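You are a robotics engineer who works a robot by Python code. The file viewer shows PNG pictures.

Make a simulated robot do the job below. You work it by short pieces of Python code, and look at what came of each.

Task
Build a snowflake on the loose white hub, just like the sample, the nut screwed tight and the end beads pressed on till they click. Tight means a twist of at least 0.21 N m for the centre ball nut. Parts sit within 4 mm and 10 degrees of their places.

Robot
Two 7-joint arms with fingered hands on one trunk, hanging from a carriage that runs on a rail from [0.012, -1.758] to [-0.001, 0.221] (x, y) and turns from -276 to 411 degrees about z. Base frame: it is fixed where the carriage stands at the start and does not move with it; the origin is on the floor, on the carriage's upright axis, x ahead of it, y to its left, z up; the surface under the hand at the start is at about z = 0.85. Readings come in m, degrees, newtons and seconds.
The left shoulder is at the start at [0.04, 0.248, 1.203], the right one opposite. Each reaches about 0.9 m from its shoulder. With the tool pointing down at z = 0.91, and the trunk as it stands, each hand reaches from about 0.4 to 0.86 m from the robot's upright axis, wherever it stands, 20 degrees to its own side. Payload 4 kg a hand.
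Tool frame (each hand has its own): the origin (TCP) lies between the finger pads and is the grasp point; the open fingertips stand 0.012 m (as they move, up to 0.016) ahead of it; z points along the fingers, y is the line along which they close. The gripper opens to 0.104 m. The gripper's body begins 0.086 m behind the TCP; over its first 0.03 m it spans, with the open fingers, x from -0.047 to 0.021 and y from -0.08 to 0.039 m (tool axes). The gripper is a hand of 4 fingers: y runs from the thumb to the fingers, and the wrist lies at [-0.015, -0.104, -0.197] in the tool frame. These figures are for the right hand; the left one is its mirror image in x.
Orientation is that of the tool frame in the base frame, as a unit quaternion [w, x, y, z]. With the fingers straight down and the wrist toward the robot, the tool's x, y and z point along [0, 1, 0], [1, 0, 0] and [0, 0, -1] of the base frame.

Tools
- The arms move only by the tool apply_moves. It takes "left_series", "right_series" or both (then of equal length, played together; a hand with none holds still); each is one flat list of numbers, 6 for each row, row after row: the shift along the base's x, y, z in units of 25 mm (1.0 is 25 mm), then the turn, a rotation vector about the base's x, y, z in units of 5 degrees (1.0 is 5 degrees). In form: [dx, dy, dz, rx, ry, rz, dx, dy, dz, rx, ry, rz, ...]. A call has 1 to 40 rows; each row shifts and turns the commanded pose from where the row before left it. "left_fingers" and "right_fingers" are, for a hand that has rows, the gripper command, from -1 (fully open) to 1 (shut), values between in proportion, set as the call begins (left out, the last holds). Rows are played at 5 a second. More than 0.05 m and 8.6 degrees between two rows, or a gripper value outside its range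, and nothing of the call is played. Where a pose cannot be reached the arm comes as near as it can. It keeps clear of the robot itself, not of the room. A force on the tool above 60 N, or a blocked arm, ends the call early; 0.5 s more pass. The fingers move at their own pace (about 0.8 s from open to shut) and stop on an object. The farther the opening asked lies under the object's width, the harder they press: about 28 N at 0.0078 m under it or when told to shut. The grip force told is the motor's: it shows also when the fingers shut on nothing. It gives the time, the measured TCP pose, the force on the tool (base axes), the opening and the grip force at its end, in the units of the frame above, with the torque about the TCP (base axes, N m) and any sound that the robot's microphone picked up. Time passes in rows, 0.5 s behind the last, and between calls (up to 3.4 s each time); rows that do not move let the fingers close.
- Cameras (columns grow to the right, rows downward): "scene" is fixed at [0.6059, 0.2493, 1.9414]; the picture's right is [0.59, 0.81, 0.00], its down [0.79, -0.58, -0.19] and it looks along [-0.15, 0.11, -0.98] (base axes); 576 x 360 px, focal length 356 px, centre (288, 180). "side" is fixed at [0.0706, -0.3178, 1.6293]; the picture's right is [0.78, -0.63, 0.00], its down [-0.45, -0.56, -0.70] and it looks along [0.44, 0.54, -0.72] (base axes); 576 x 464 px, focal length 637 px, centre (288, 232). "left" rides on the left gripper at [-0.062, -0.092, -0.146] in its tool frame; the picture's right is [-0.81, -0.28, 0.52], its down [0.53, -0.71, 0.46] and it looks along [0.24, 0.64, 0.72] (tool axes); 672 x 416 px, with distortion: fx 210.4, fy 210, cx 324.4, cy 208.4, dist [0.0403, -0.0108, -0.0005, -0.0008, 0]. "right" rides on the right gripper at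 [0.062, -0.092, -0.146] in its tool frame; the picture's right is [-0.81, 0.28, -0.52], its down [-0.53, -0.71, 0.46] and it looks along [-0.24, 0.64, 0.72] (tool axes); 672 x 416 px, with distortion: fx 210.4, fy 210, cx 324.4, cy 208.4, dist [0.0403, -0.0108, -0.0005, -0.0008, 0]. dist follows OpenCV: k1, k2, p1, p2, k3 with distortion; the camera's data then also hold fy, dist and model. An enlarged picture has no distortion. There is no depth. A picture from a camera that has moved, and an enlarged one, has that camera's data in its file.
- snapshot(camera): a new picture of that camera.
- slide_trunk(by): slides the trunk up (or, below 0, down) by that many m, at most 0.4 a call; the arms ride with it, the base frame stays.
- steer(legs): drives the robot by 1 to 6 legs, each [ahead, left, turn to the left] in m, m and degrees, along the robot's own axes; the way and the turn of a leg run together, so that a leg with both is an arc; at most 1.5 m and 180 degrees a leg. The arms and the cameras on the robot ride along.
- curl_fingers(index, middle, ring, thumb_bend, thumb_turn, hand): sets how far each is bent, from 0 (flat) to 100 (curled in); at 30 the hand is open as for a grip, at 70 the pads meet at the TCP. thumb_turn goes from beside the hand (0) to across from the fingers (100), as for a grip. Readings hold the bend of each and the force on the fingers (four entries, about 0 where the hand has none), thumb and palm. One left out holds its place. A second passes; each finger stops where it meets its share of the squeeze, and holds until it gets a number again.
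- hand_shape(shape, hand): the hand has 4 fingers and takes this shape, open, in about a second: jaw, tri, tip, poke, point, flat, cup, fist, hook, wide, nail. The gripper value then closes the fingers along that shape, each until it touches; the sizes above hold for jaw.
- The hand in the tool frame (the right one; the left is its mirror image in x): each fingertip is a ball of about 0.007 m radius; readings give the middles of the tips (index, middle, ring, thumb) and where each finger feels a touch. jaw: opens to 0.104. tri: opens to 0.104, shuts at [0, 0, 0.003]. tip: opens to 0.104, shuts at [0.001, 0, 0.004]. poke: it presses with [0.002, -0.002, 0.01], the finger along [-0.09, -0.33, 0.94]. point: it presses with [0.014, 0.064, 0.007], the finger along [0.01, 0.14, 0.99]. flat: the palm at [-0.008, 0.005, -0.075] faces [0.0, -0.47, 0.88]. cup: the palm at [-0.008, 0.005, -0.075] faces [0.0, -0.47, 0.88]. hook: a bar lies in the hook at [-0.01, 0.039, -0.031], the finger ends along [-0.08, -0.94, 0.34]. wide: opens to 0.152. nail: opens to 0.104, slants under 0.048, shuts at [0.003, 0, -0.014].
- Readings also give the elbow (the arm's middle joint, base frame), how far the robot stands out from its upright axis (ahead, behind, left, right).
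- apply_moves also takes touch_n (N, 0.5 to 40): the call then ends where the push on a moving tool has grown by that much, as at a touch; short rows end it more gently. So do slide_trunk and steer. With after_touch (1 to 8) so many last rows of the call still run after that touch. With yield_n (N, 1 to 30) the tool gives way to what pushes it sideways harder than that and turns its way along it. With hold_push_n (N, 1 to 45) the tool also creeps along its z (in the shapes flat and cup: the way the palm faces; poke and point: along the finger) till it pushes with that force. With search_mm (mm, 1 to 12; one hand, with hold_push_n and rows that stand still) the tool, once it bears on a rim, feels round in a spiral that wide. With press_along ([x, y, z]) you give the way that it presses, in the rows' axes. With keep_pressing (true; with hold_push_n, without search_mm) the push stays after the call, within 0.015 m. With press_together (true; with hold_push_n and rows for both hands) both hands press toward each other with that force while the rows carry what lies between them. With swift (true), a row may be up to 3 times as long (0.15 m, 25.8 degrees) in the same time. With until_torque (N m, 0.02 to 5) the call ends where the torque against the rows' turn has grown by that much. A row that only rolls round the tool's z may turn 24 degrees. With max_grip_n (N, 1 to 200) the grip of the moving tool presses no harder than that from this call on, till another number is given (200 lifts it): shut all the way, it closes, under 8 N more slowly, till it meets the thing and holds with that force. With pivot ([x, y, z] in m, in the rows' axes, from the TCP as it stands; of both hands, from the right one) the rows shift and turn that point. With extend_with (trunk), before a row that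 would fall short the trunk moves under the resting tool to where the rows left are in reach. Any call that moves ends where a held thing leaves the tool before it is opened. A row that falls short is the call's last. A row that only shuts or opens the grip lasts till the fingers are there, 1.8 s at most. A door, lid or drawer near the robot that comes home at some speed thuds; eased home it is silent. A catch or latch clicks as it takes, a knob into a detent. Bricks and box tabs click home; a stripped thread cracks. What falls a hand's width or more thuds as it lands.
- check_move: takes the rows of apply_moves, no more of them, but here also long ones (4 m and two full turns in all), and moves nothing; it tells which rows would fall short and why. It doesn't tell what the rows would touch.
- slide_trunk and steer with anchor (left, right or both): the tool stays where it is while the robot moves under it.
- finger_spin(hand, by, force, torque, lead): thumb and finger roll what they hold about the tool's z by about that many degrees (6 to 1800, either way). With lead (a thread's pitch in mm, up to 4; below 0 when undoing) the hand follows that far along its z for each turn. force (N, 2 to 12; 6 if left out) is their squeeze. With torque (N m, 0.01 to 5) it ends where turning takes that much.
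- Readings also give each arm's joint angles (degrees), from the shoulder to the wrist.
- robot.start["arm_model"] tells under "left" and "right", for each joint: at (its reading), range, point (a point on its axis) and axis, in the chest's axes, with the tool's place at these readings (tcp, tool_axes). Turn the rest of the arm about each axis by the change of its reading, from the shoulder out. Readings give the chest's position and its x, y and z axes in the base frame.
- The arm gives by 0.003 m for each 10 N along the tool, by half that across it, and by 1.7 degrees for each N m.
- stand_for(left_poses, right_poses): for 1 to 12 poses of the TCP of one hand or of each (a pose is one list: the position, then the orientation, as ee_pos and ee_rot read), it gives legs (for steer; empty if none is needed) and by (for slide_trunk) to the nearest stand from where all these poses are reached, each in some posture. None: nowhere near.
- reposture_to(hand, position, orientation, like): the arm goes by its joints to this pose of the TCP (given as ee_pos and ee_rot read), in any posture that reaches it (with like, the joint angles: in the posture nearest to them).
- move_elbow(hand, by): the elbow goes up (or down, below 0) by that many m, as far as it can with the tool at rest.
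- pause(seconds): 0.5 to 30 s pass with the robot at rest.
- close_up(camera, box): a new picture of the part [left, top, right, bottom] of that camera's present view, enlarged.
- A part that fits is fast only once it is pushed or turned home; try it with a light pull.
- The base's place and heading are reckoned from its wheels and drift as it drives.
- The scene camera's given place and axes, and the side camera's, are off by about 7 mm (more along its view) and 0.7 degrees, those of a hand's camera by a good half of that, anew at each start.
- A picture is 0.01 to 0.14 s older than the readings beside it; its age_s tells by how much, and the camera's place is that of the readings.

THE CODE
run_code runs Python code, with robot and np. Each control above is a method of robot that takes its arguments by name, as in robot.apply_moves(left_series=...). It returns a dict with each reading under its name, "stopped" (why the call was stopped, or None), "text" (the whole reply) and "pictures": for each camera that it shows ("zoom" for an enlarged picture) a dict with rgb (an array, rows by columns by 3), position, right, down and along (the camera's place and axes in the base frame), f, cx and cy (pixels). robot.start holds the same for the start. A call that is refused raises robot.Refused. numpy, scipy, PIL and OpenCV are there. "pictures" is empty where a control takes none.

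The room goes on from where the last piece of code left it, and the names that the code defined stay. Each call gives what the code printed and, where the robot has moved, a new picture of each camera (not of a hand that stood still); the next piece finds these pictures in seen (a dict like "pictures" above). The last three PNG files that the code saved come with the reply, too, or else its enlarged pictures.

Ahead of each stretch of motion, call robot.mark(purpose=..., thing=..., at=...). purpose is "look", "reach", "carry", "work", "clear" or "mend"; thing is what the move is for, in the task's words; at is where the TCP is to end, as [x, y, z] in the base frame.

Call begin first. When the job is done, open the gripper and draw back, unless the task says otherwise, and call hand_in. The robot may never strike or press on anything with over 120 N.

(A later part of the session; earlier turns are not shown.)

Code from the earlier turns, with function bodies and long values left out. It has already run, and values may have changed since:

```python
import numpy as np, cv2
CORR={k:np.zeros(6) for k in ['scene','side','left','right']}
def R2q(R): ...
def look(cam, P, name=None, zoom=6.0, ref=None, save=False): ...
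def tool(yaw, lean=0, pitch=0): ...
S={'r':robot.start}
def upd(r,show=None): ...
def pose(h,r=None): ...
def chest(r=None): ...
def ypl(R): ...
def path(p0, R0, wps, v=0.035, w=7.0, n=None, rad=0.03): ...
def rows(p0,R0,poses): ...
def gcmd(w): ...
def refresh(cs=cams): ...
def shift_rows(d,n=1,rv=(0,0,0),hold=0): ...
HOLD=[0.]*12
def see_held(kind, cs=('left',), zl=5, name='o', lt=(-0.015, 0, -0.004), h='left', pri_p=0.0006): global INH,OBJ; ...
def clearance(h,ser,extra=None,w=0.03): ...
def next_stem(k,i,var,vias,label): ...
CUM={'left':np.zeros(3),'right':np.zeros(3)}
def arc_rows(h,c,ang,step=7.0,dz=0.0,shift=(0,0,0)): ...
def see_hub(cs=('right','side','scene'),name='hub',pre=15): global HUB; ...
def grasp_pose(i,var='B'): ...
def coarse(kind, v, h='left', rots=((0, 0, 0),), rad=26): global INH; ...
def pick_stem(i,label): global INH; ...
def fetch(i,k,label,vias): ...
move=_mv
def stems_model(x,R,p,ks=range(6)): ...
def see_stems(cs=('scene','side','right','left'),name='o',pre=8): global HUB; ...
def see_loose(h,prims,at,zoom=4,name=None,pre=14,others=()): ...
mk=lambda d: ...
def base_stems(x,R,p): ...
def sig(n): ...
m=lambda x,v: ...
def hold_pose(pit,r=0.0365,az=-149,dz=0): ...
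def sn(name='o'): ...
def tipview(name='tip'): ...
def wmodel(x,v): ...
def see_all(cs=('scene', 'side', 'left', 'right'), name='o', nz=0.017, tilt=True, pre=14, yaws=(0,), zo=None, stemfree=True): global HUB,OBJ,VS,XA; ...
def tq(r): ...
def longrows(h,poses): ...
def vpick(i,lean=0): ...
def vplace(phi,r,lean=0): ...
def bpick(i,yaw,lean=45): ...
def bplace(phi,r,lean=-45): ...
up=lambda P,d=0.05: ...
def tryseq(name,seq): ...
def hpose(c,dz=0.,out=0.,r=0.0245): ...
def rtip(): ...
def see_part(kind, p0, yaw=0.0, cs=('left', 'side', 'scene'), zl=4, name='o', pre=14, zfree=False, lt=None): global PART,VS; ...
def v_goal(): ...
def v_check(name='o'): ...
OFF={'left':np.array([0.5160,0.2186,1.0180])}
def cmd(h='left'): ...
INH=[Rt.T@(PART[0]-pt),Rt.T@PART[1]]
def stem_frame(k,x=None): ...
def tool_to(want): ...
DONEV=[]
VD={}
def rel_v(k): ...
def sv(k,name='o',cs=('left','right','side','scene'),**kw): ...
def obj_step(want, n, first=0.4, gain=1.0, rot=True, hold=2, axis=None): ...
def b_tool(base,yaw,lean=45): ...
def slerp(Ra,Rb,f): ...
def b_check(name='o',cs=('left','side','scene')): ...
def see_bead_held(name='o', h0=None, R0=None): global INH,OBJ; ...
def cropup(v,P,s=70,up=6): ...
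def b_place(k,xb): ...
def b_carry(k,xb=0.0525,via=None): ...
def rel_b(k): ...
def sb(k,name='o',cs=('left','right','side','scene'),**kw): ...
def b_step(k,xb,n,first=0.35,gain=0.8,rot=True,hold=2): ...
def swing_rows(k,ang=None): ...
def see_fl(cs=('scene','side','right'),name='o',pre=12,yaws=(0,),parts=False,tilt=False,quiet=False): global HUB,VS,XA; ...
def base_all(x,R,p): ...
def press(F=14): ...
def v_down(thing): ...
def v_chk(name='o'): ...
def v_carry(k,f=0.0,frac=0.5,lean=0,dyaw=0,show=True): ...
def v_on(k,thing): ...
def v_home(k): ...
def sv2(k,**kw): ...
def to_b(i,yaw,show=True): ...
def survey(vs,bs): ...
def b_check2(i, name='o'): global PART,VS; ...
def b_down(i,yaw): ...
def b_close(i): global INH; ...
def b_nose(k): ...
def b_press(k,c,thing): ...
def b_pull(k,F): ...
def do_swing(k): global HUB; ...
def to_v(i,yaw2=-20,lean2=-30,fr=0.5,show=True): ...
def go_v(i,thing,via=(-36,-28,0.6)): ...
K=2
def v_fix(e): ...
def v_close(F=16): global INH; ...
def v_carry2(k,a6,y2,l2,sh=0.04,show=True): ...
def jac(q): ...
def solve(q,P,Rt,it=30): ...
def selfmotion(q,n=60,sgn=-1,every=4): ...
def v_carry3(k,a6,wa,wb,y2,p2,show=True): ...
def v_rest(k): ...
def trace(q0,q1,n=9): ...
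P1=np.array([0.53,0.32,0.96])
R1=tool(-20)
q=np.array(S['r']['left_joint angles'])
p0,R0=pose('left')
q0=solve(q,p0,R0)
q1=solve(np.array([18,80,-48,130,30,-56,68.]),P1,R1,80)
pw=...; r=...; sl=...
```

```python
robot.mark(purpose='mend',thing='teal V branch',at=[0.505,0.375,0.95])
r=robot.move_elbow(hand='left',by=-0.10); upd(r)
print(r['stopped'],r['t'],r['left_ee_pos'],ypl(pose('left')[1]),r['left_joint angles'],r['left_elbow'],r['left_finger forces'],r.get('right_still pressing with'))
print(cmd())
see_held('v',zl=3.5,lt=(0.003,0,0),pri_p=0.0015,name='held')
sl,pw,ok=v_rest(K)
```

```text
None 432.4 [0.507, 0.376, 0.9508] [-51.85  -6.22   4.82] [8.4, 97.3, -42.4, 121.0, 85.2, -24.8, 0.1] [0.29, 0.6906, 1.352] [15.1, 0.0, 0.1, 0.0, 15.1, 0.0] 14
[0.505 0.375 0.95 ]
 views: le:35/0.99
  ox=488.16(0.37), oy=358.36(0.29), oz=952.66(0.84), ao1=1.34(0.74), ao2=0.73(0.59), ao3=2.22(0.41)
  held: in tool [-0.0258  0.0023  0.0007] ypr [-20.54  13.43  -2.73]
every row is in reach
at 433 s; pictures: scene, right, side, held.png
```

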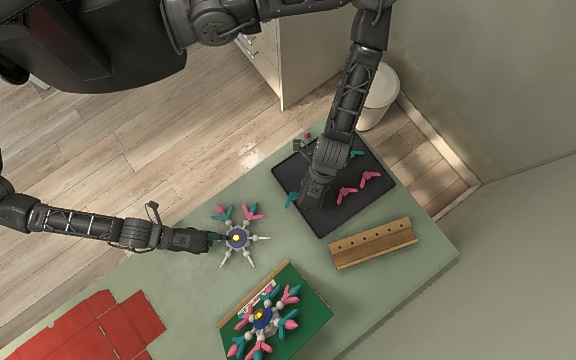

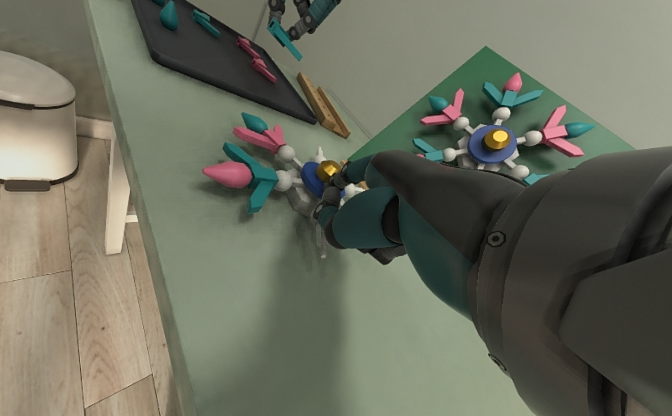

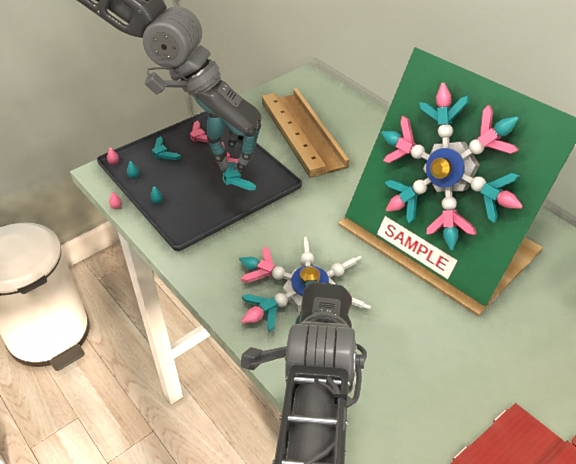

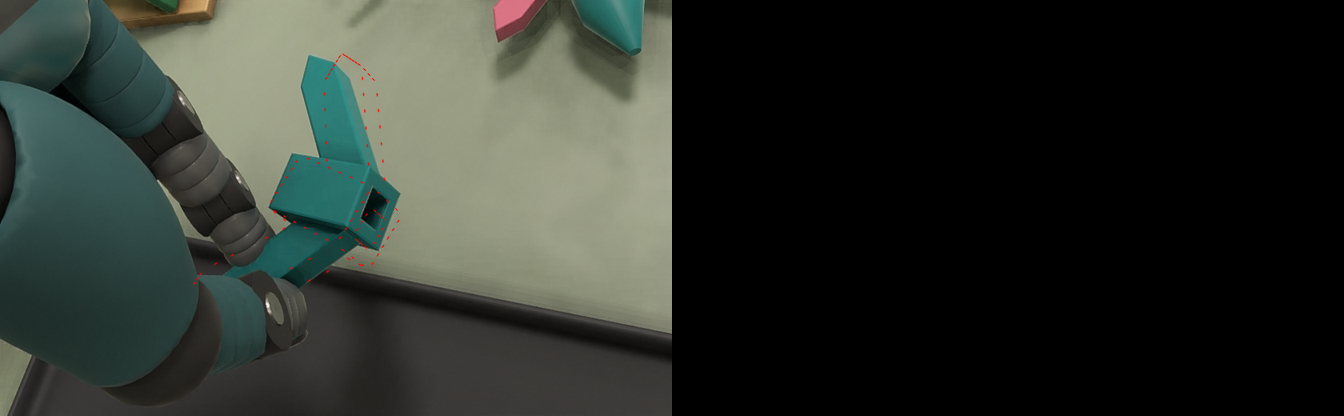

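```python
refresh(['left']); CORR.pop('tleft',None); p,R=pose('left'); vl=look('left',p+R@INH[0],zoom=3.5)
coarse('v',vl,rots=[(a,b_,c_) for a in (6,12) for b_ in (-4,4) for c_ in (-6,0,6)])
see_held('v',cs=('left','side','right'),zl=3.5,lt=(0.003,0,0),pri_p=0.0015,name='held')
print(S['r'].get('left_touch'),S['r']['left_fingertips'])
b,Rs_=stem_frame(K); print(ypl(tool_to([b,Rs_])[1]))
```

```text
coarse [2.83 2.74 2.22 3.48 2.65 2.19 4.4  4.38 4.35 3.81 4.24 4.31] [-0.0269  0.0045  0.0003] [-8.62 12.61 -0.4 ]
 views: le:89/0.52 si:109/0.76 ri:90/0.65
  ox=490.30(0.04), oy=354.45(0.05), oz=948.64(0.06), ao1=-0.63(0.14), ao2=-0.16(0.20), ao3=-0.21(0.12)
  held: in tool [-0.0261  0.007   0.0044] ypr [-8.97 12.36 -1.01]
[[-0.0016, 0.0056, 0.0043], None, None, [-0.0021, -0.0055, 0.003]] [[-0.0023, 0.0089, 0.004], [0.008, -0.0029, -0.0585], [0.0253, -0.0038, -0.0663], [-0.0037, -0.0113, 0.0014]]
[10.89  3.31 -3.87]
at 433 s; pictures: held.png
```

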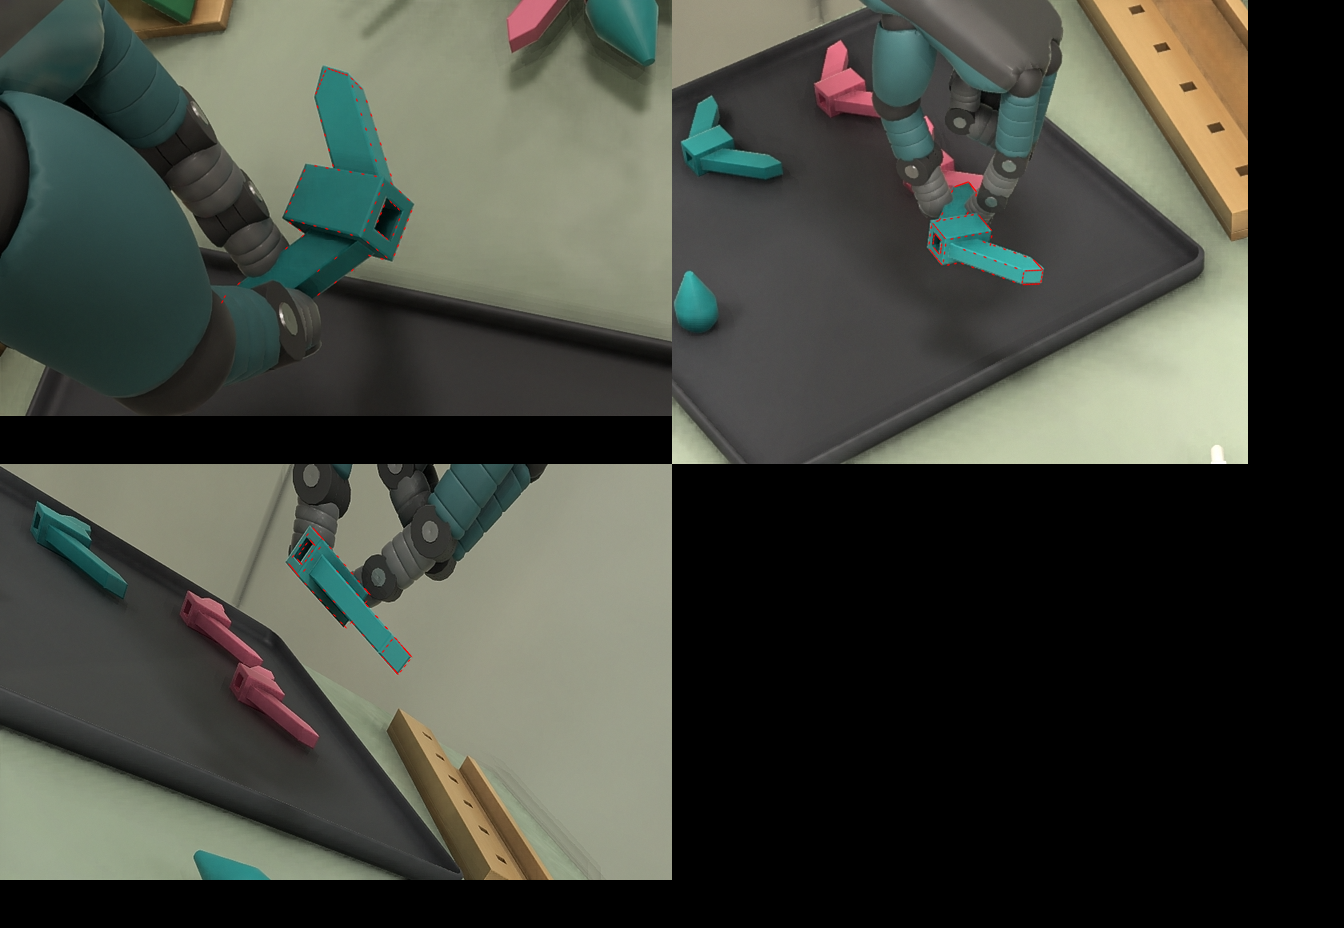

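```python
import inspect
sl,pw,ok=v_rest(K); print(pw,ok,len(sl)//6)
```

```text
every row is in reach
[0.5407 0.2688 0.879 ] True 11
at 433 s; pictures: scene, side
```

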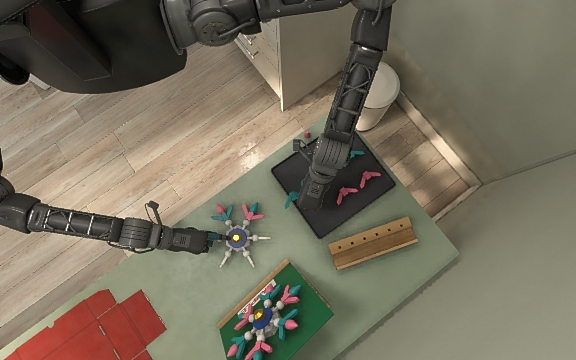

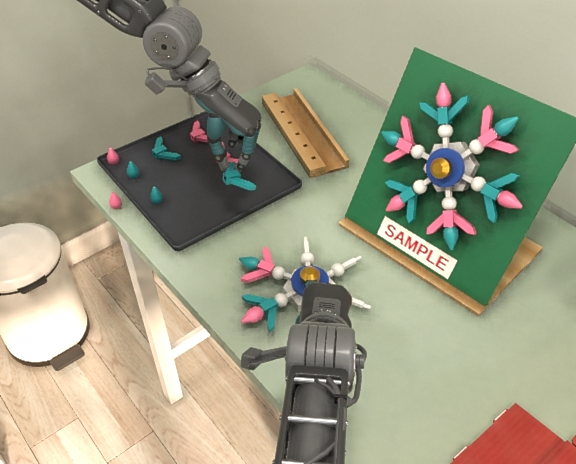

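```python
robot.mark(purpose='carry',thing='teal V',at=list(pw))
r=move(left_series=sl+HOLD); print(r['left_joint angles'])
c,f,e=sv2(K)
```

```text
left 435.3 stop: None [0.5432 0.2709 0.8777] [11.01  3.52 -4.09] F [-0.1, -0.06, -0.27] w 0.0062 ff [15.4, 0.0, 0.0, 0.0, 15.4, 0.0] elbow [0.3059, 0.5816, 1.1034]
[14.7, 48.4, -46.2, 115.1, 2.0, -87.2, 85.1]
  coarse [3.9  2.44 4.05] [-0.0269  0.0075  0.0039] [50.73 -0.9  -0.01]
  search -2.6 mm 0.0 deg (score 3.98 vs mean 2.63); hub [0.4851 0.1501 0.8692] [-65.67   0.     0.  ] in tool [-0.0275  0.0055  0.0011]
  V centre [64.3  1.8  1.2] mouth [52.3  2.2  1.2] ypr [-2.    0.38  0.78] | tpose-cmd [ 2.7  2.6 -1.9]
at 435 s; pictures: scene, right, left, side, o.png
```

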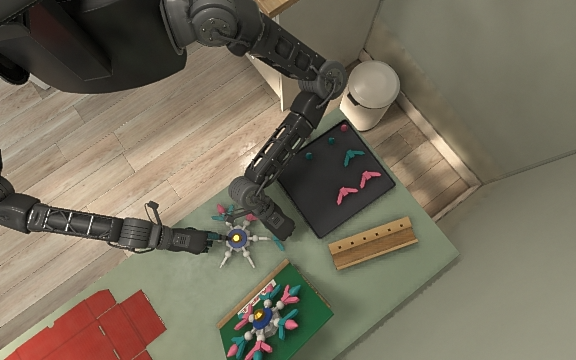

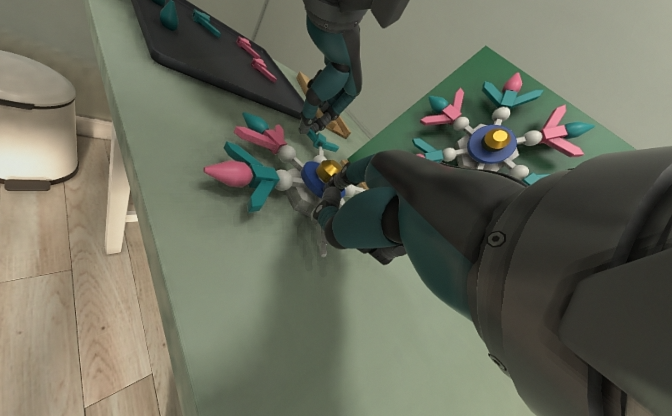

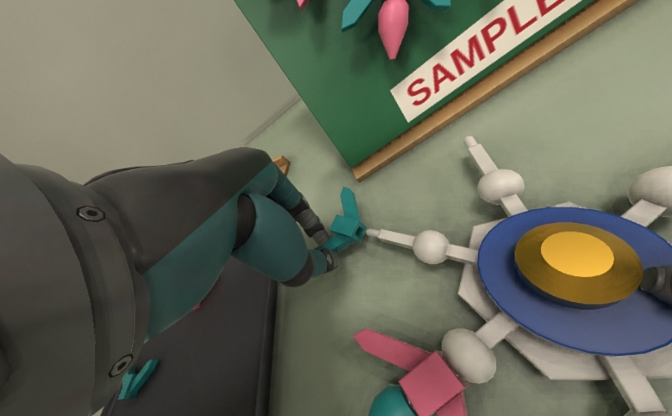

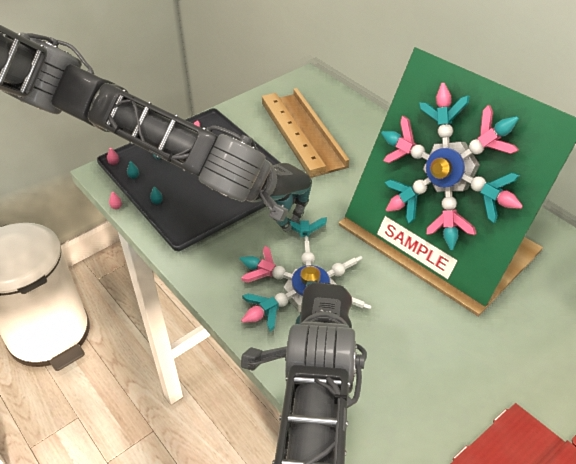

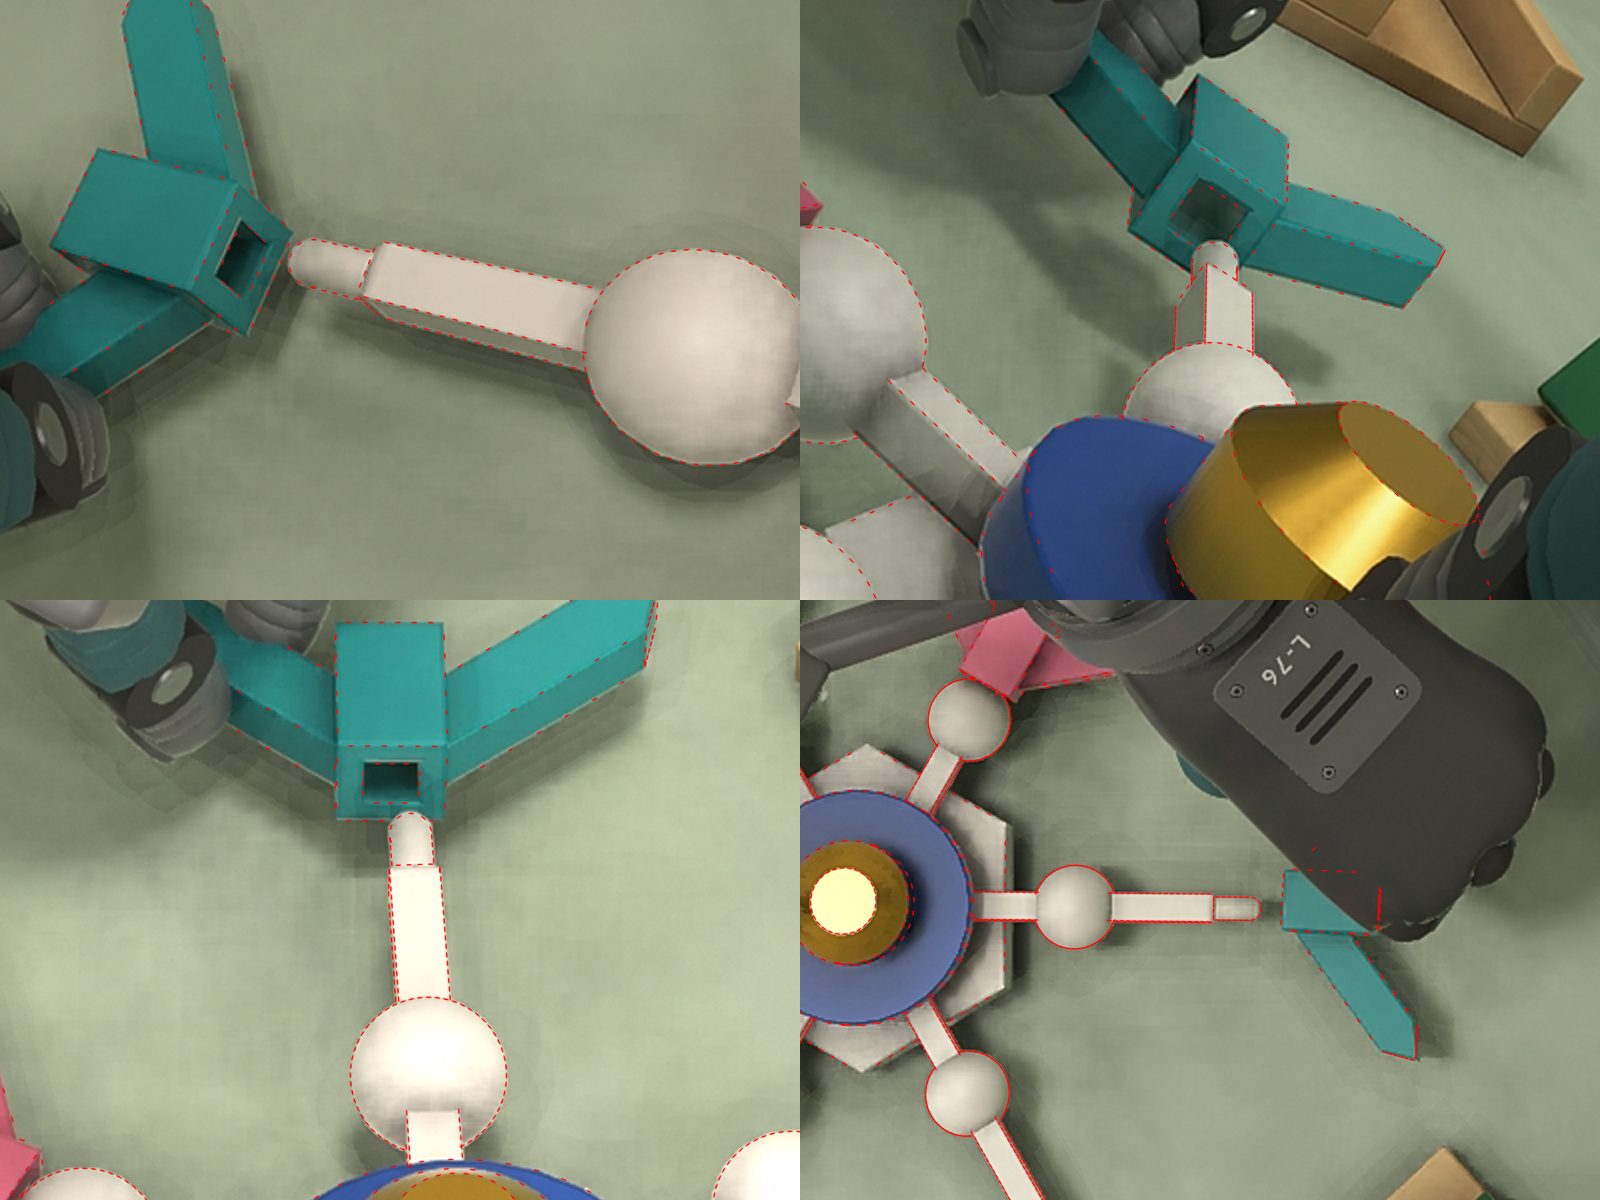

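```python
ok=v_on(K,'teal V'); print(ok)
```

```text
left 436.9 stop: None [0.5329 0.256  0.8778] [12.8   3.09 -4.43] F [0.26, 0.32, -0.09] w 0.0062 ff [15.3, 0.1, 0.0, 0.0, 15.4, 0.0] elbow [0.3047, 0.5694, 1.0938]
  search 1.2 mm 0.0 deg (score 4.07 vs mean 2.99); hub [0.4847 0.1501 0.8692] [-65.49   0.     0.  ] in tool [-0.0273  0.0061  0.0026]
  V centre [47.5  0.3  0.7] mouth [35.5  0.4  0.8] ypr [-0.49  0.43  0.36] | tpose-cmd [0.2 0.3 0. ]
left 439.1 stop: None [0.5314 0.253  0.8765] [12.95  2.93 -4.41] F [0.02, 0.32, 0.14] w 0.0062 ff [15.4, 0.0, 0.0, 0.0, 15.4, 0.0] elbow [0.3037, 0.5689, 1.093]
  search -0.4 mm 0.0 deg (score 4.23 vs mean 3.11); hub [0.4846 0.1503 0.8692] [-65.18   0.     0.  ] in tool [-0.0264  0.0058  0.002 ]
  V centre [44.4  0.3 -0.1] mouth [32.4  0.4 -0. ] ypr [-0.72  0.62  0.39] | tpose-cmd [-0.1  0.1 -1. ]
True
at 439 s; pictures: scene, left, side, o.png
```

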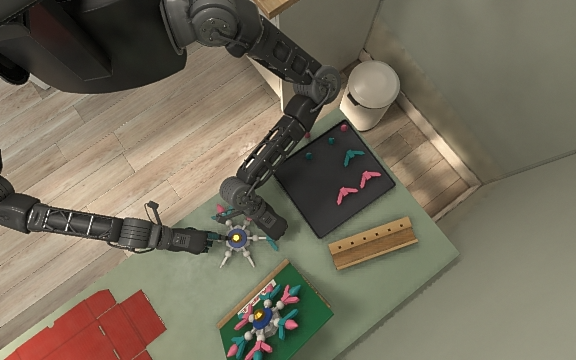

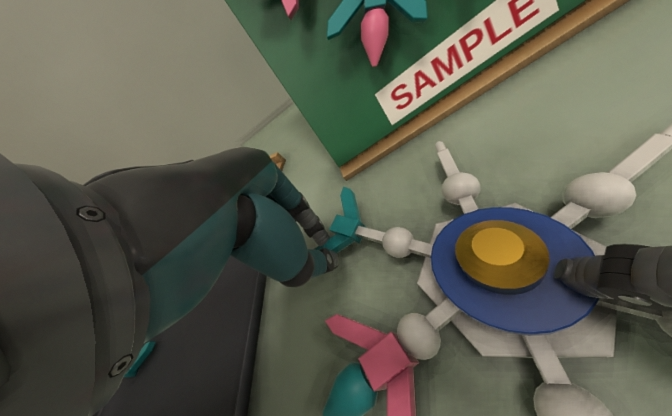

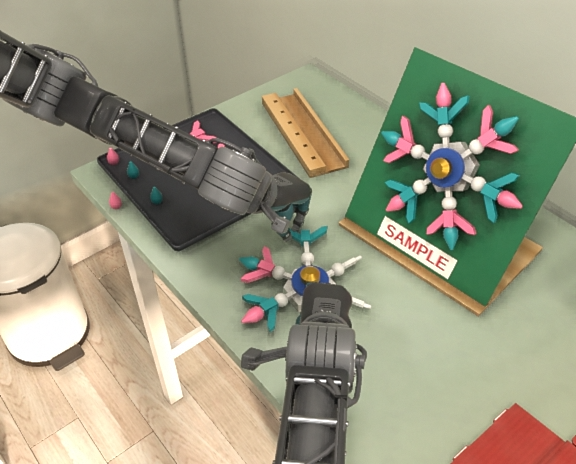

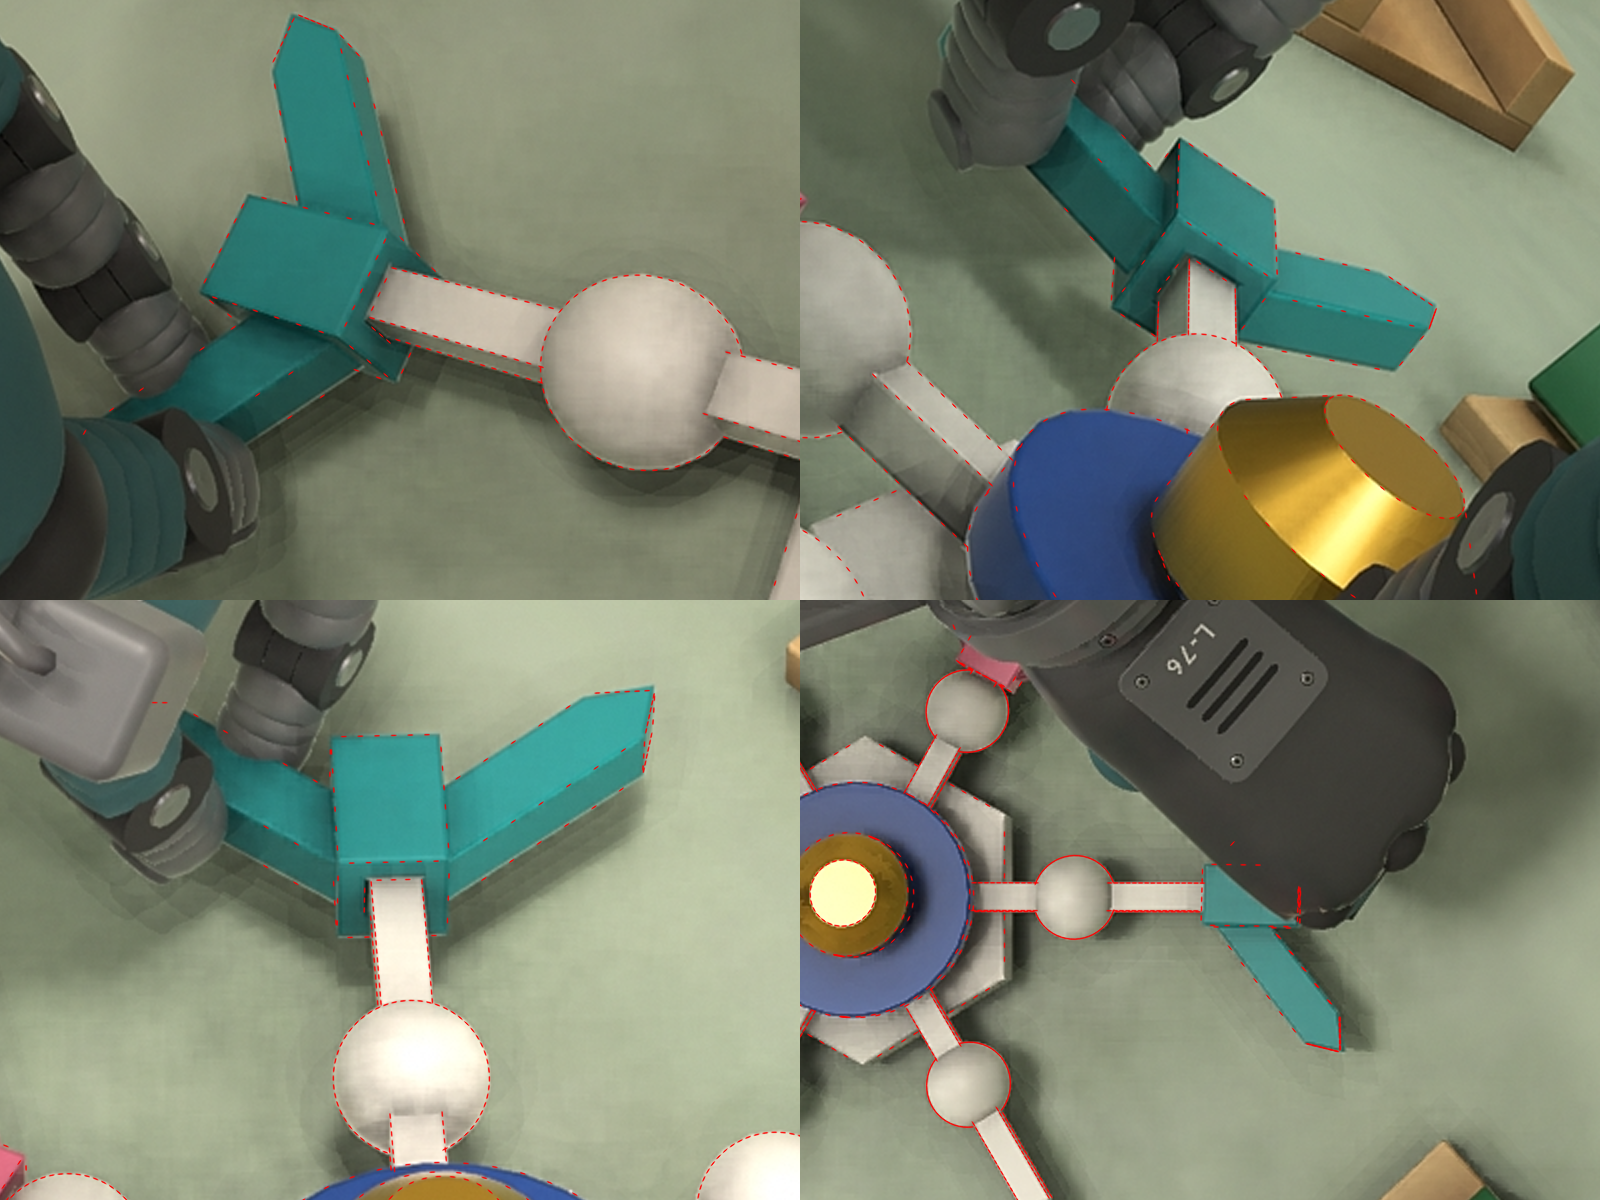

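```python
c=v_home(K)
for i,yw in ((5,-50),(5,-40),(5,-30),(3,-90),(3,-80),(3,-70)):
    to_b(i,yw)
```

```text
left 440.9 stop: None [0.5166 0.2354 0.8785] [12.8   3.09 -4.43] F [0.44, 0.75, 0.03] w 0.0062 ff [15.7, 0.0, 0.0, 0.0, 15.1, 0.0] elbow [0.3036, 0.5528, 1.0831]
  search 0.4 mm 0.0 deg (score 4.16 vs mean 3.13); hub [0.4841 0.1499 0.8692] [-64.78   0.     0.  ] in tool [-0.0283  0.0061  0.0029]
  V centre [21.9 -0.   0.4] mouth [9.9 0.4 0.5] ypr [-1.93  0.75  0.84] | tpose-cmd [-1.3  2.2  0.5]
B 5 yaw -50 17 every row is in reach
B 5 yaw -40 17 every row is in reach
B 5 yaw -30 17 left hand would fall short: row 26 (row 26: the arm would meet the robot's body; short by 0.006 m and 3.0 degrees; another posture of the arm reaches the last pose; with 
B 3 yaw -90 18 left hand would fall short: row 27 (row 27: the arm would meet the robot's body; short by 0.006 m and 3.0 degrees; another posture of the arm reaches the last pose; with 
B 3 yaw -80 16 every row is in reach
B 3 yaw -70 16 left hand would fall short: row 9, 10 (row 9: joint 4 at its end (1 is at the shoulder); short by 0.011 m and 2.0 degrees; another posture of the arm reaches the last pos
at 441 s; pictures: scene, left, side, o.png
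```

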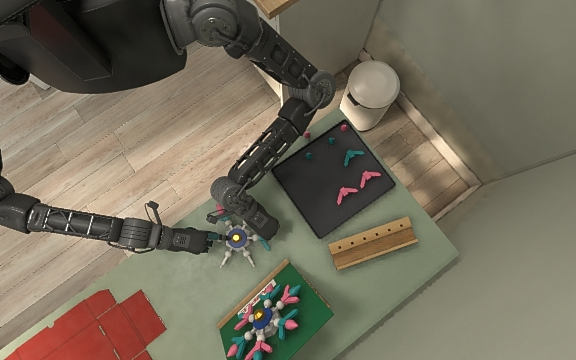

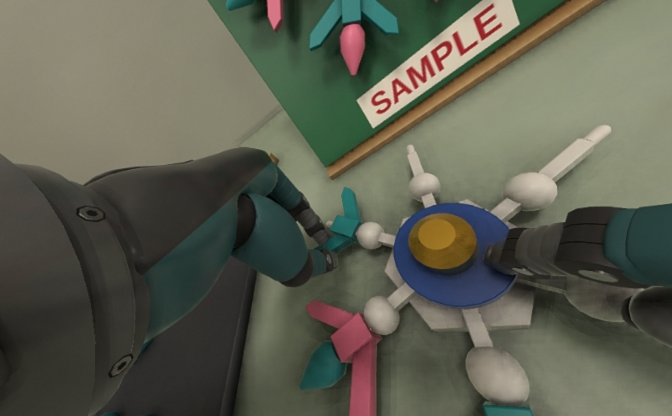

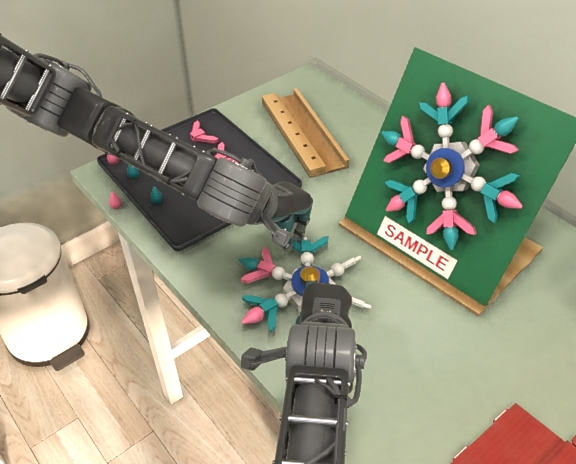

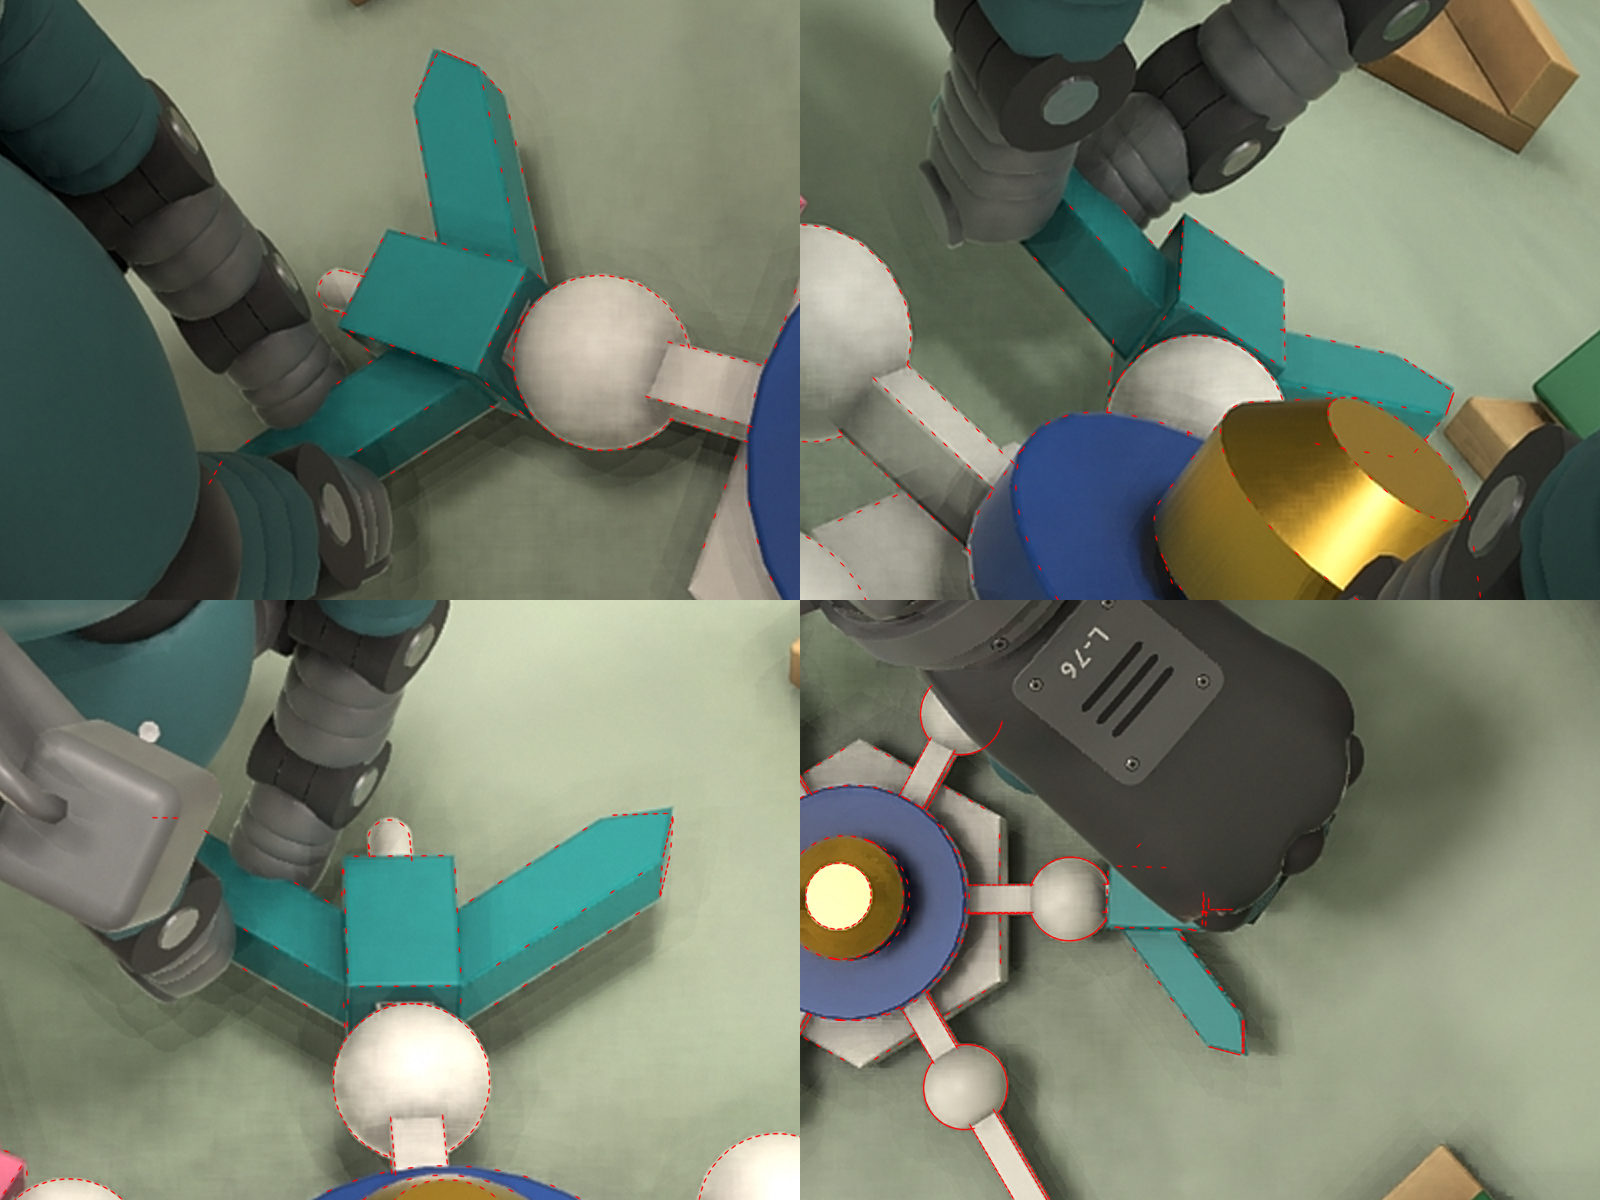

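```python
DONEV.append(K); VD[K]=c[0]
for i,yw in ((5,-50),(3,-80),(3,-84),(3,-76)):
    sl,pb,ok=to_b(i,yw)
    print(pb); clearance('left',sl+shift_rows([0,0,-0.034],4),w=0.030)
```

```text
B 5 yaw -50 17 every row is in reach
[0.3981 0.6234 0.8713]
 easel clearance min 0.086 (row 0 of 21); hand body above table 0.031
B 3 yaw -80 16 every row is in reach
[0.3441 0.5171 0.8667]
 easel clearance min 0.086 (row 0 of 20); hand body above table 0.027
B 3 yaw -84 17 left hand would fall short: row 26 (row 26: the arm would meet the robot's body; short by 0.01 m and 5.0 degrees; another posture of the arm reaches the last pose; with e
[0.3441 0.5172 0.8667]
 easel clearance min 0.086 (row 0 of 21); hand body above table 0.027
B 3 yaw -76 16 every row is in reach
[0.3442 0.5169 0.8667]
 easel clearance min 0.086 (row 0 of 20); hand body above table 0.027
at 441 s; pictures: scene, side
```

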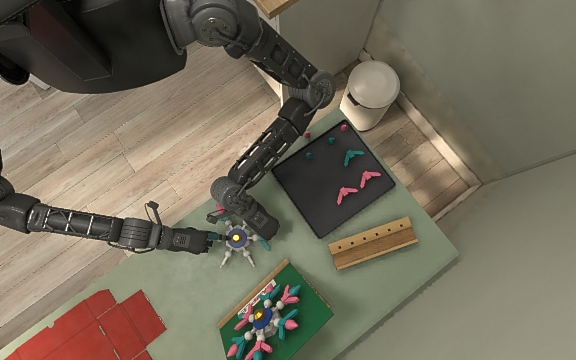

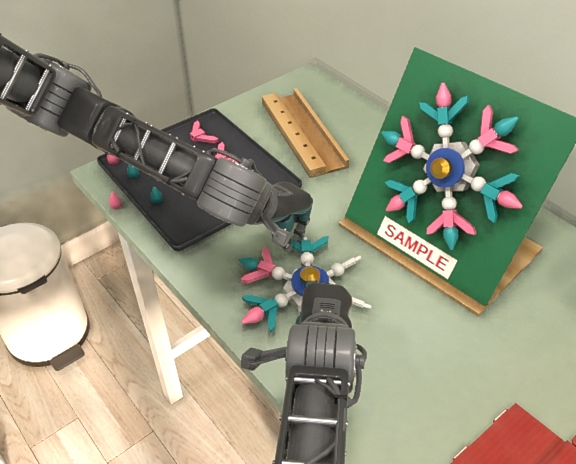

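```python
BI,BY=3,-78
sl,pb,ok=to_b(BI,BY)
if ok:
    robot.mark(purpose='reach',thing='pink end bead',at=list(pb))
    r=move(left_series=sl+HOLD,left_fingers=gcmd(0.019)); print(r['left_joint angles'])
    see_fl(name=None,parts=True)
    d=b_check2(BI)
```

```text
B 3 yaw -78 16 every row is in reach
left 445.7 stop: None [0.3435 0.517  0.9029] [-77.69  44.99  -0.63] F [-0.35, 0.22, 0.01] w 0.0213 ff [0.0, 0.0, 0.0, 0.1, 0.1, 0.0] elbow [0.298, 0.6877, 1.3782]
[-20.1, 105.7, -77.7, 131.6, -83.3, -64.2, 90.5]
  hub [0.4843 0.1498 0.8692] [-65.05   0.     0.  ] 
  yaw [-1.4 -0.2 -2.3  0.1  0.8  0.4] droop [-0.5 -0.5 -0.1 -0.  -0.2 -0.3] lift [-0.1 -0.3  0.2  0.1 -0.1 -0.2]
  V {4: np.float64(21.5), 3: np.float64(21.5), 2: np.float64(21.5)} bead {4: np.float64(35.0), 3: np.float64(35.3)}
 views: le:111/0.6 le:260/0.45 le:373/0.54 le:230/0.56
  
   tleft [ 2.77 -2.93  0.03  7.85  1.83  1.24] [0.07 0.08 0.07 0.52 0.23 0.23]
  bead off pinch: away from hand -1.6 along-y -2.6 up -35.4 mm | tpose-cmd [ 2.1 -2.3  1.4]
at 446 s; pictures: scene, right, left, side, o.png
```

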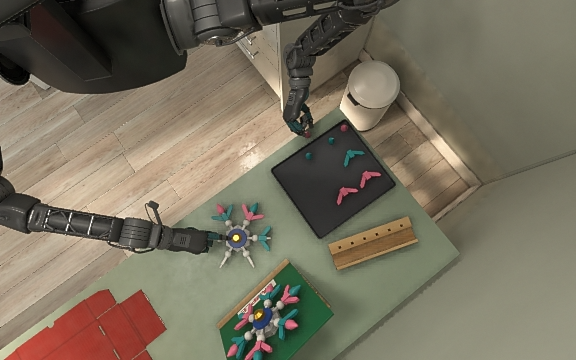

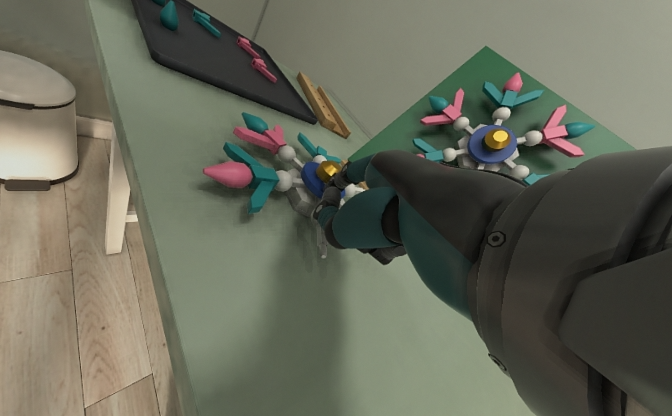

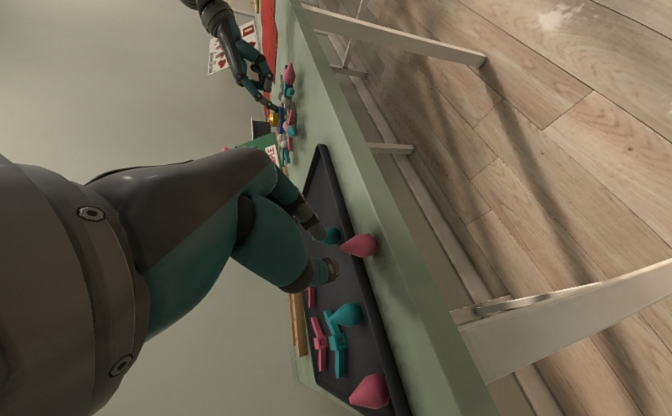

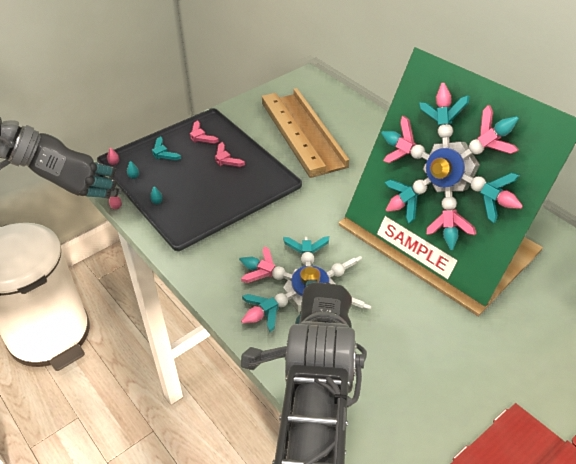

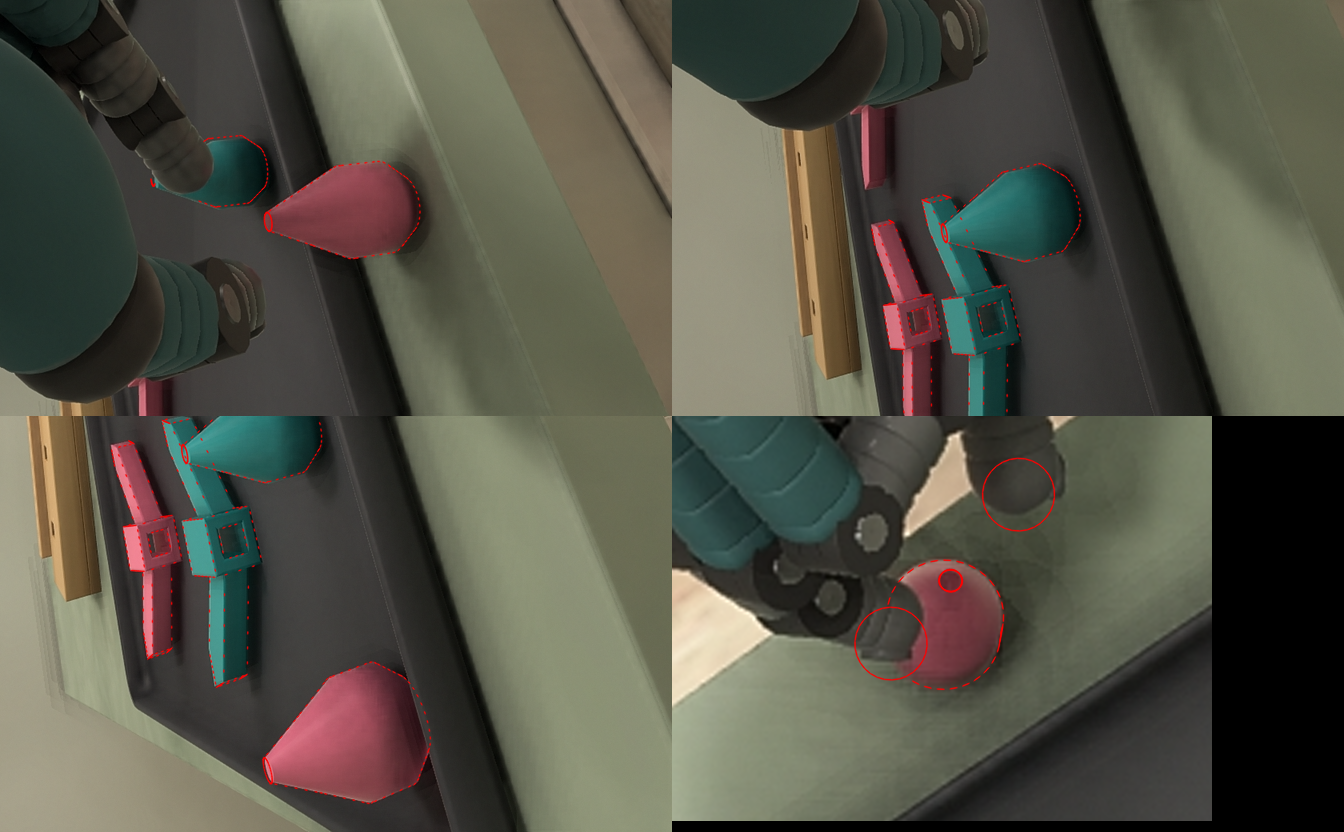

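```python
d=b_down(BI,BY)
```

```text
left 447.3 stop: None [0.3428 0.5183 0.8672] [-78.03  44.92  -0.1 ] F [0.26, 0.45, -0.22] w 0.0306 ff [0.1, 0.0, 0.0, 0.0, 0.0, 0.0] elbow [0.2866, 0.6959, 1.3411]
 views: le:71/0.41 le:202/0.37
  
   tleft [ 2.17 -1.14 -0.02  3.34 -0.62  0.51] [0.16 0.17 0.17 1.08 0.52 0.51]
  bead off pinch: away from hand -1.0 along-y 0.2 up -0.3 mm | tpose-cmd [ 1.9 -0.7  1. ]
at 447 s; pictures: scene, right, left, side, o.png
```

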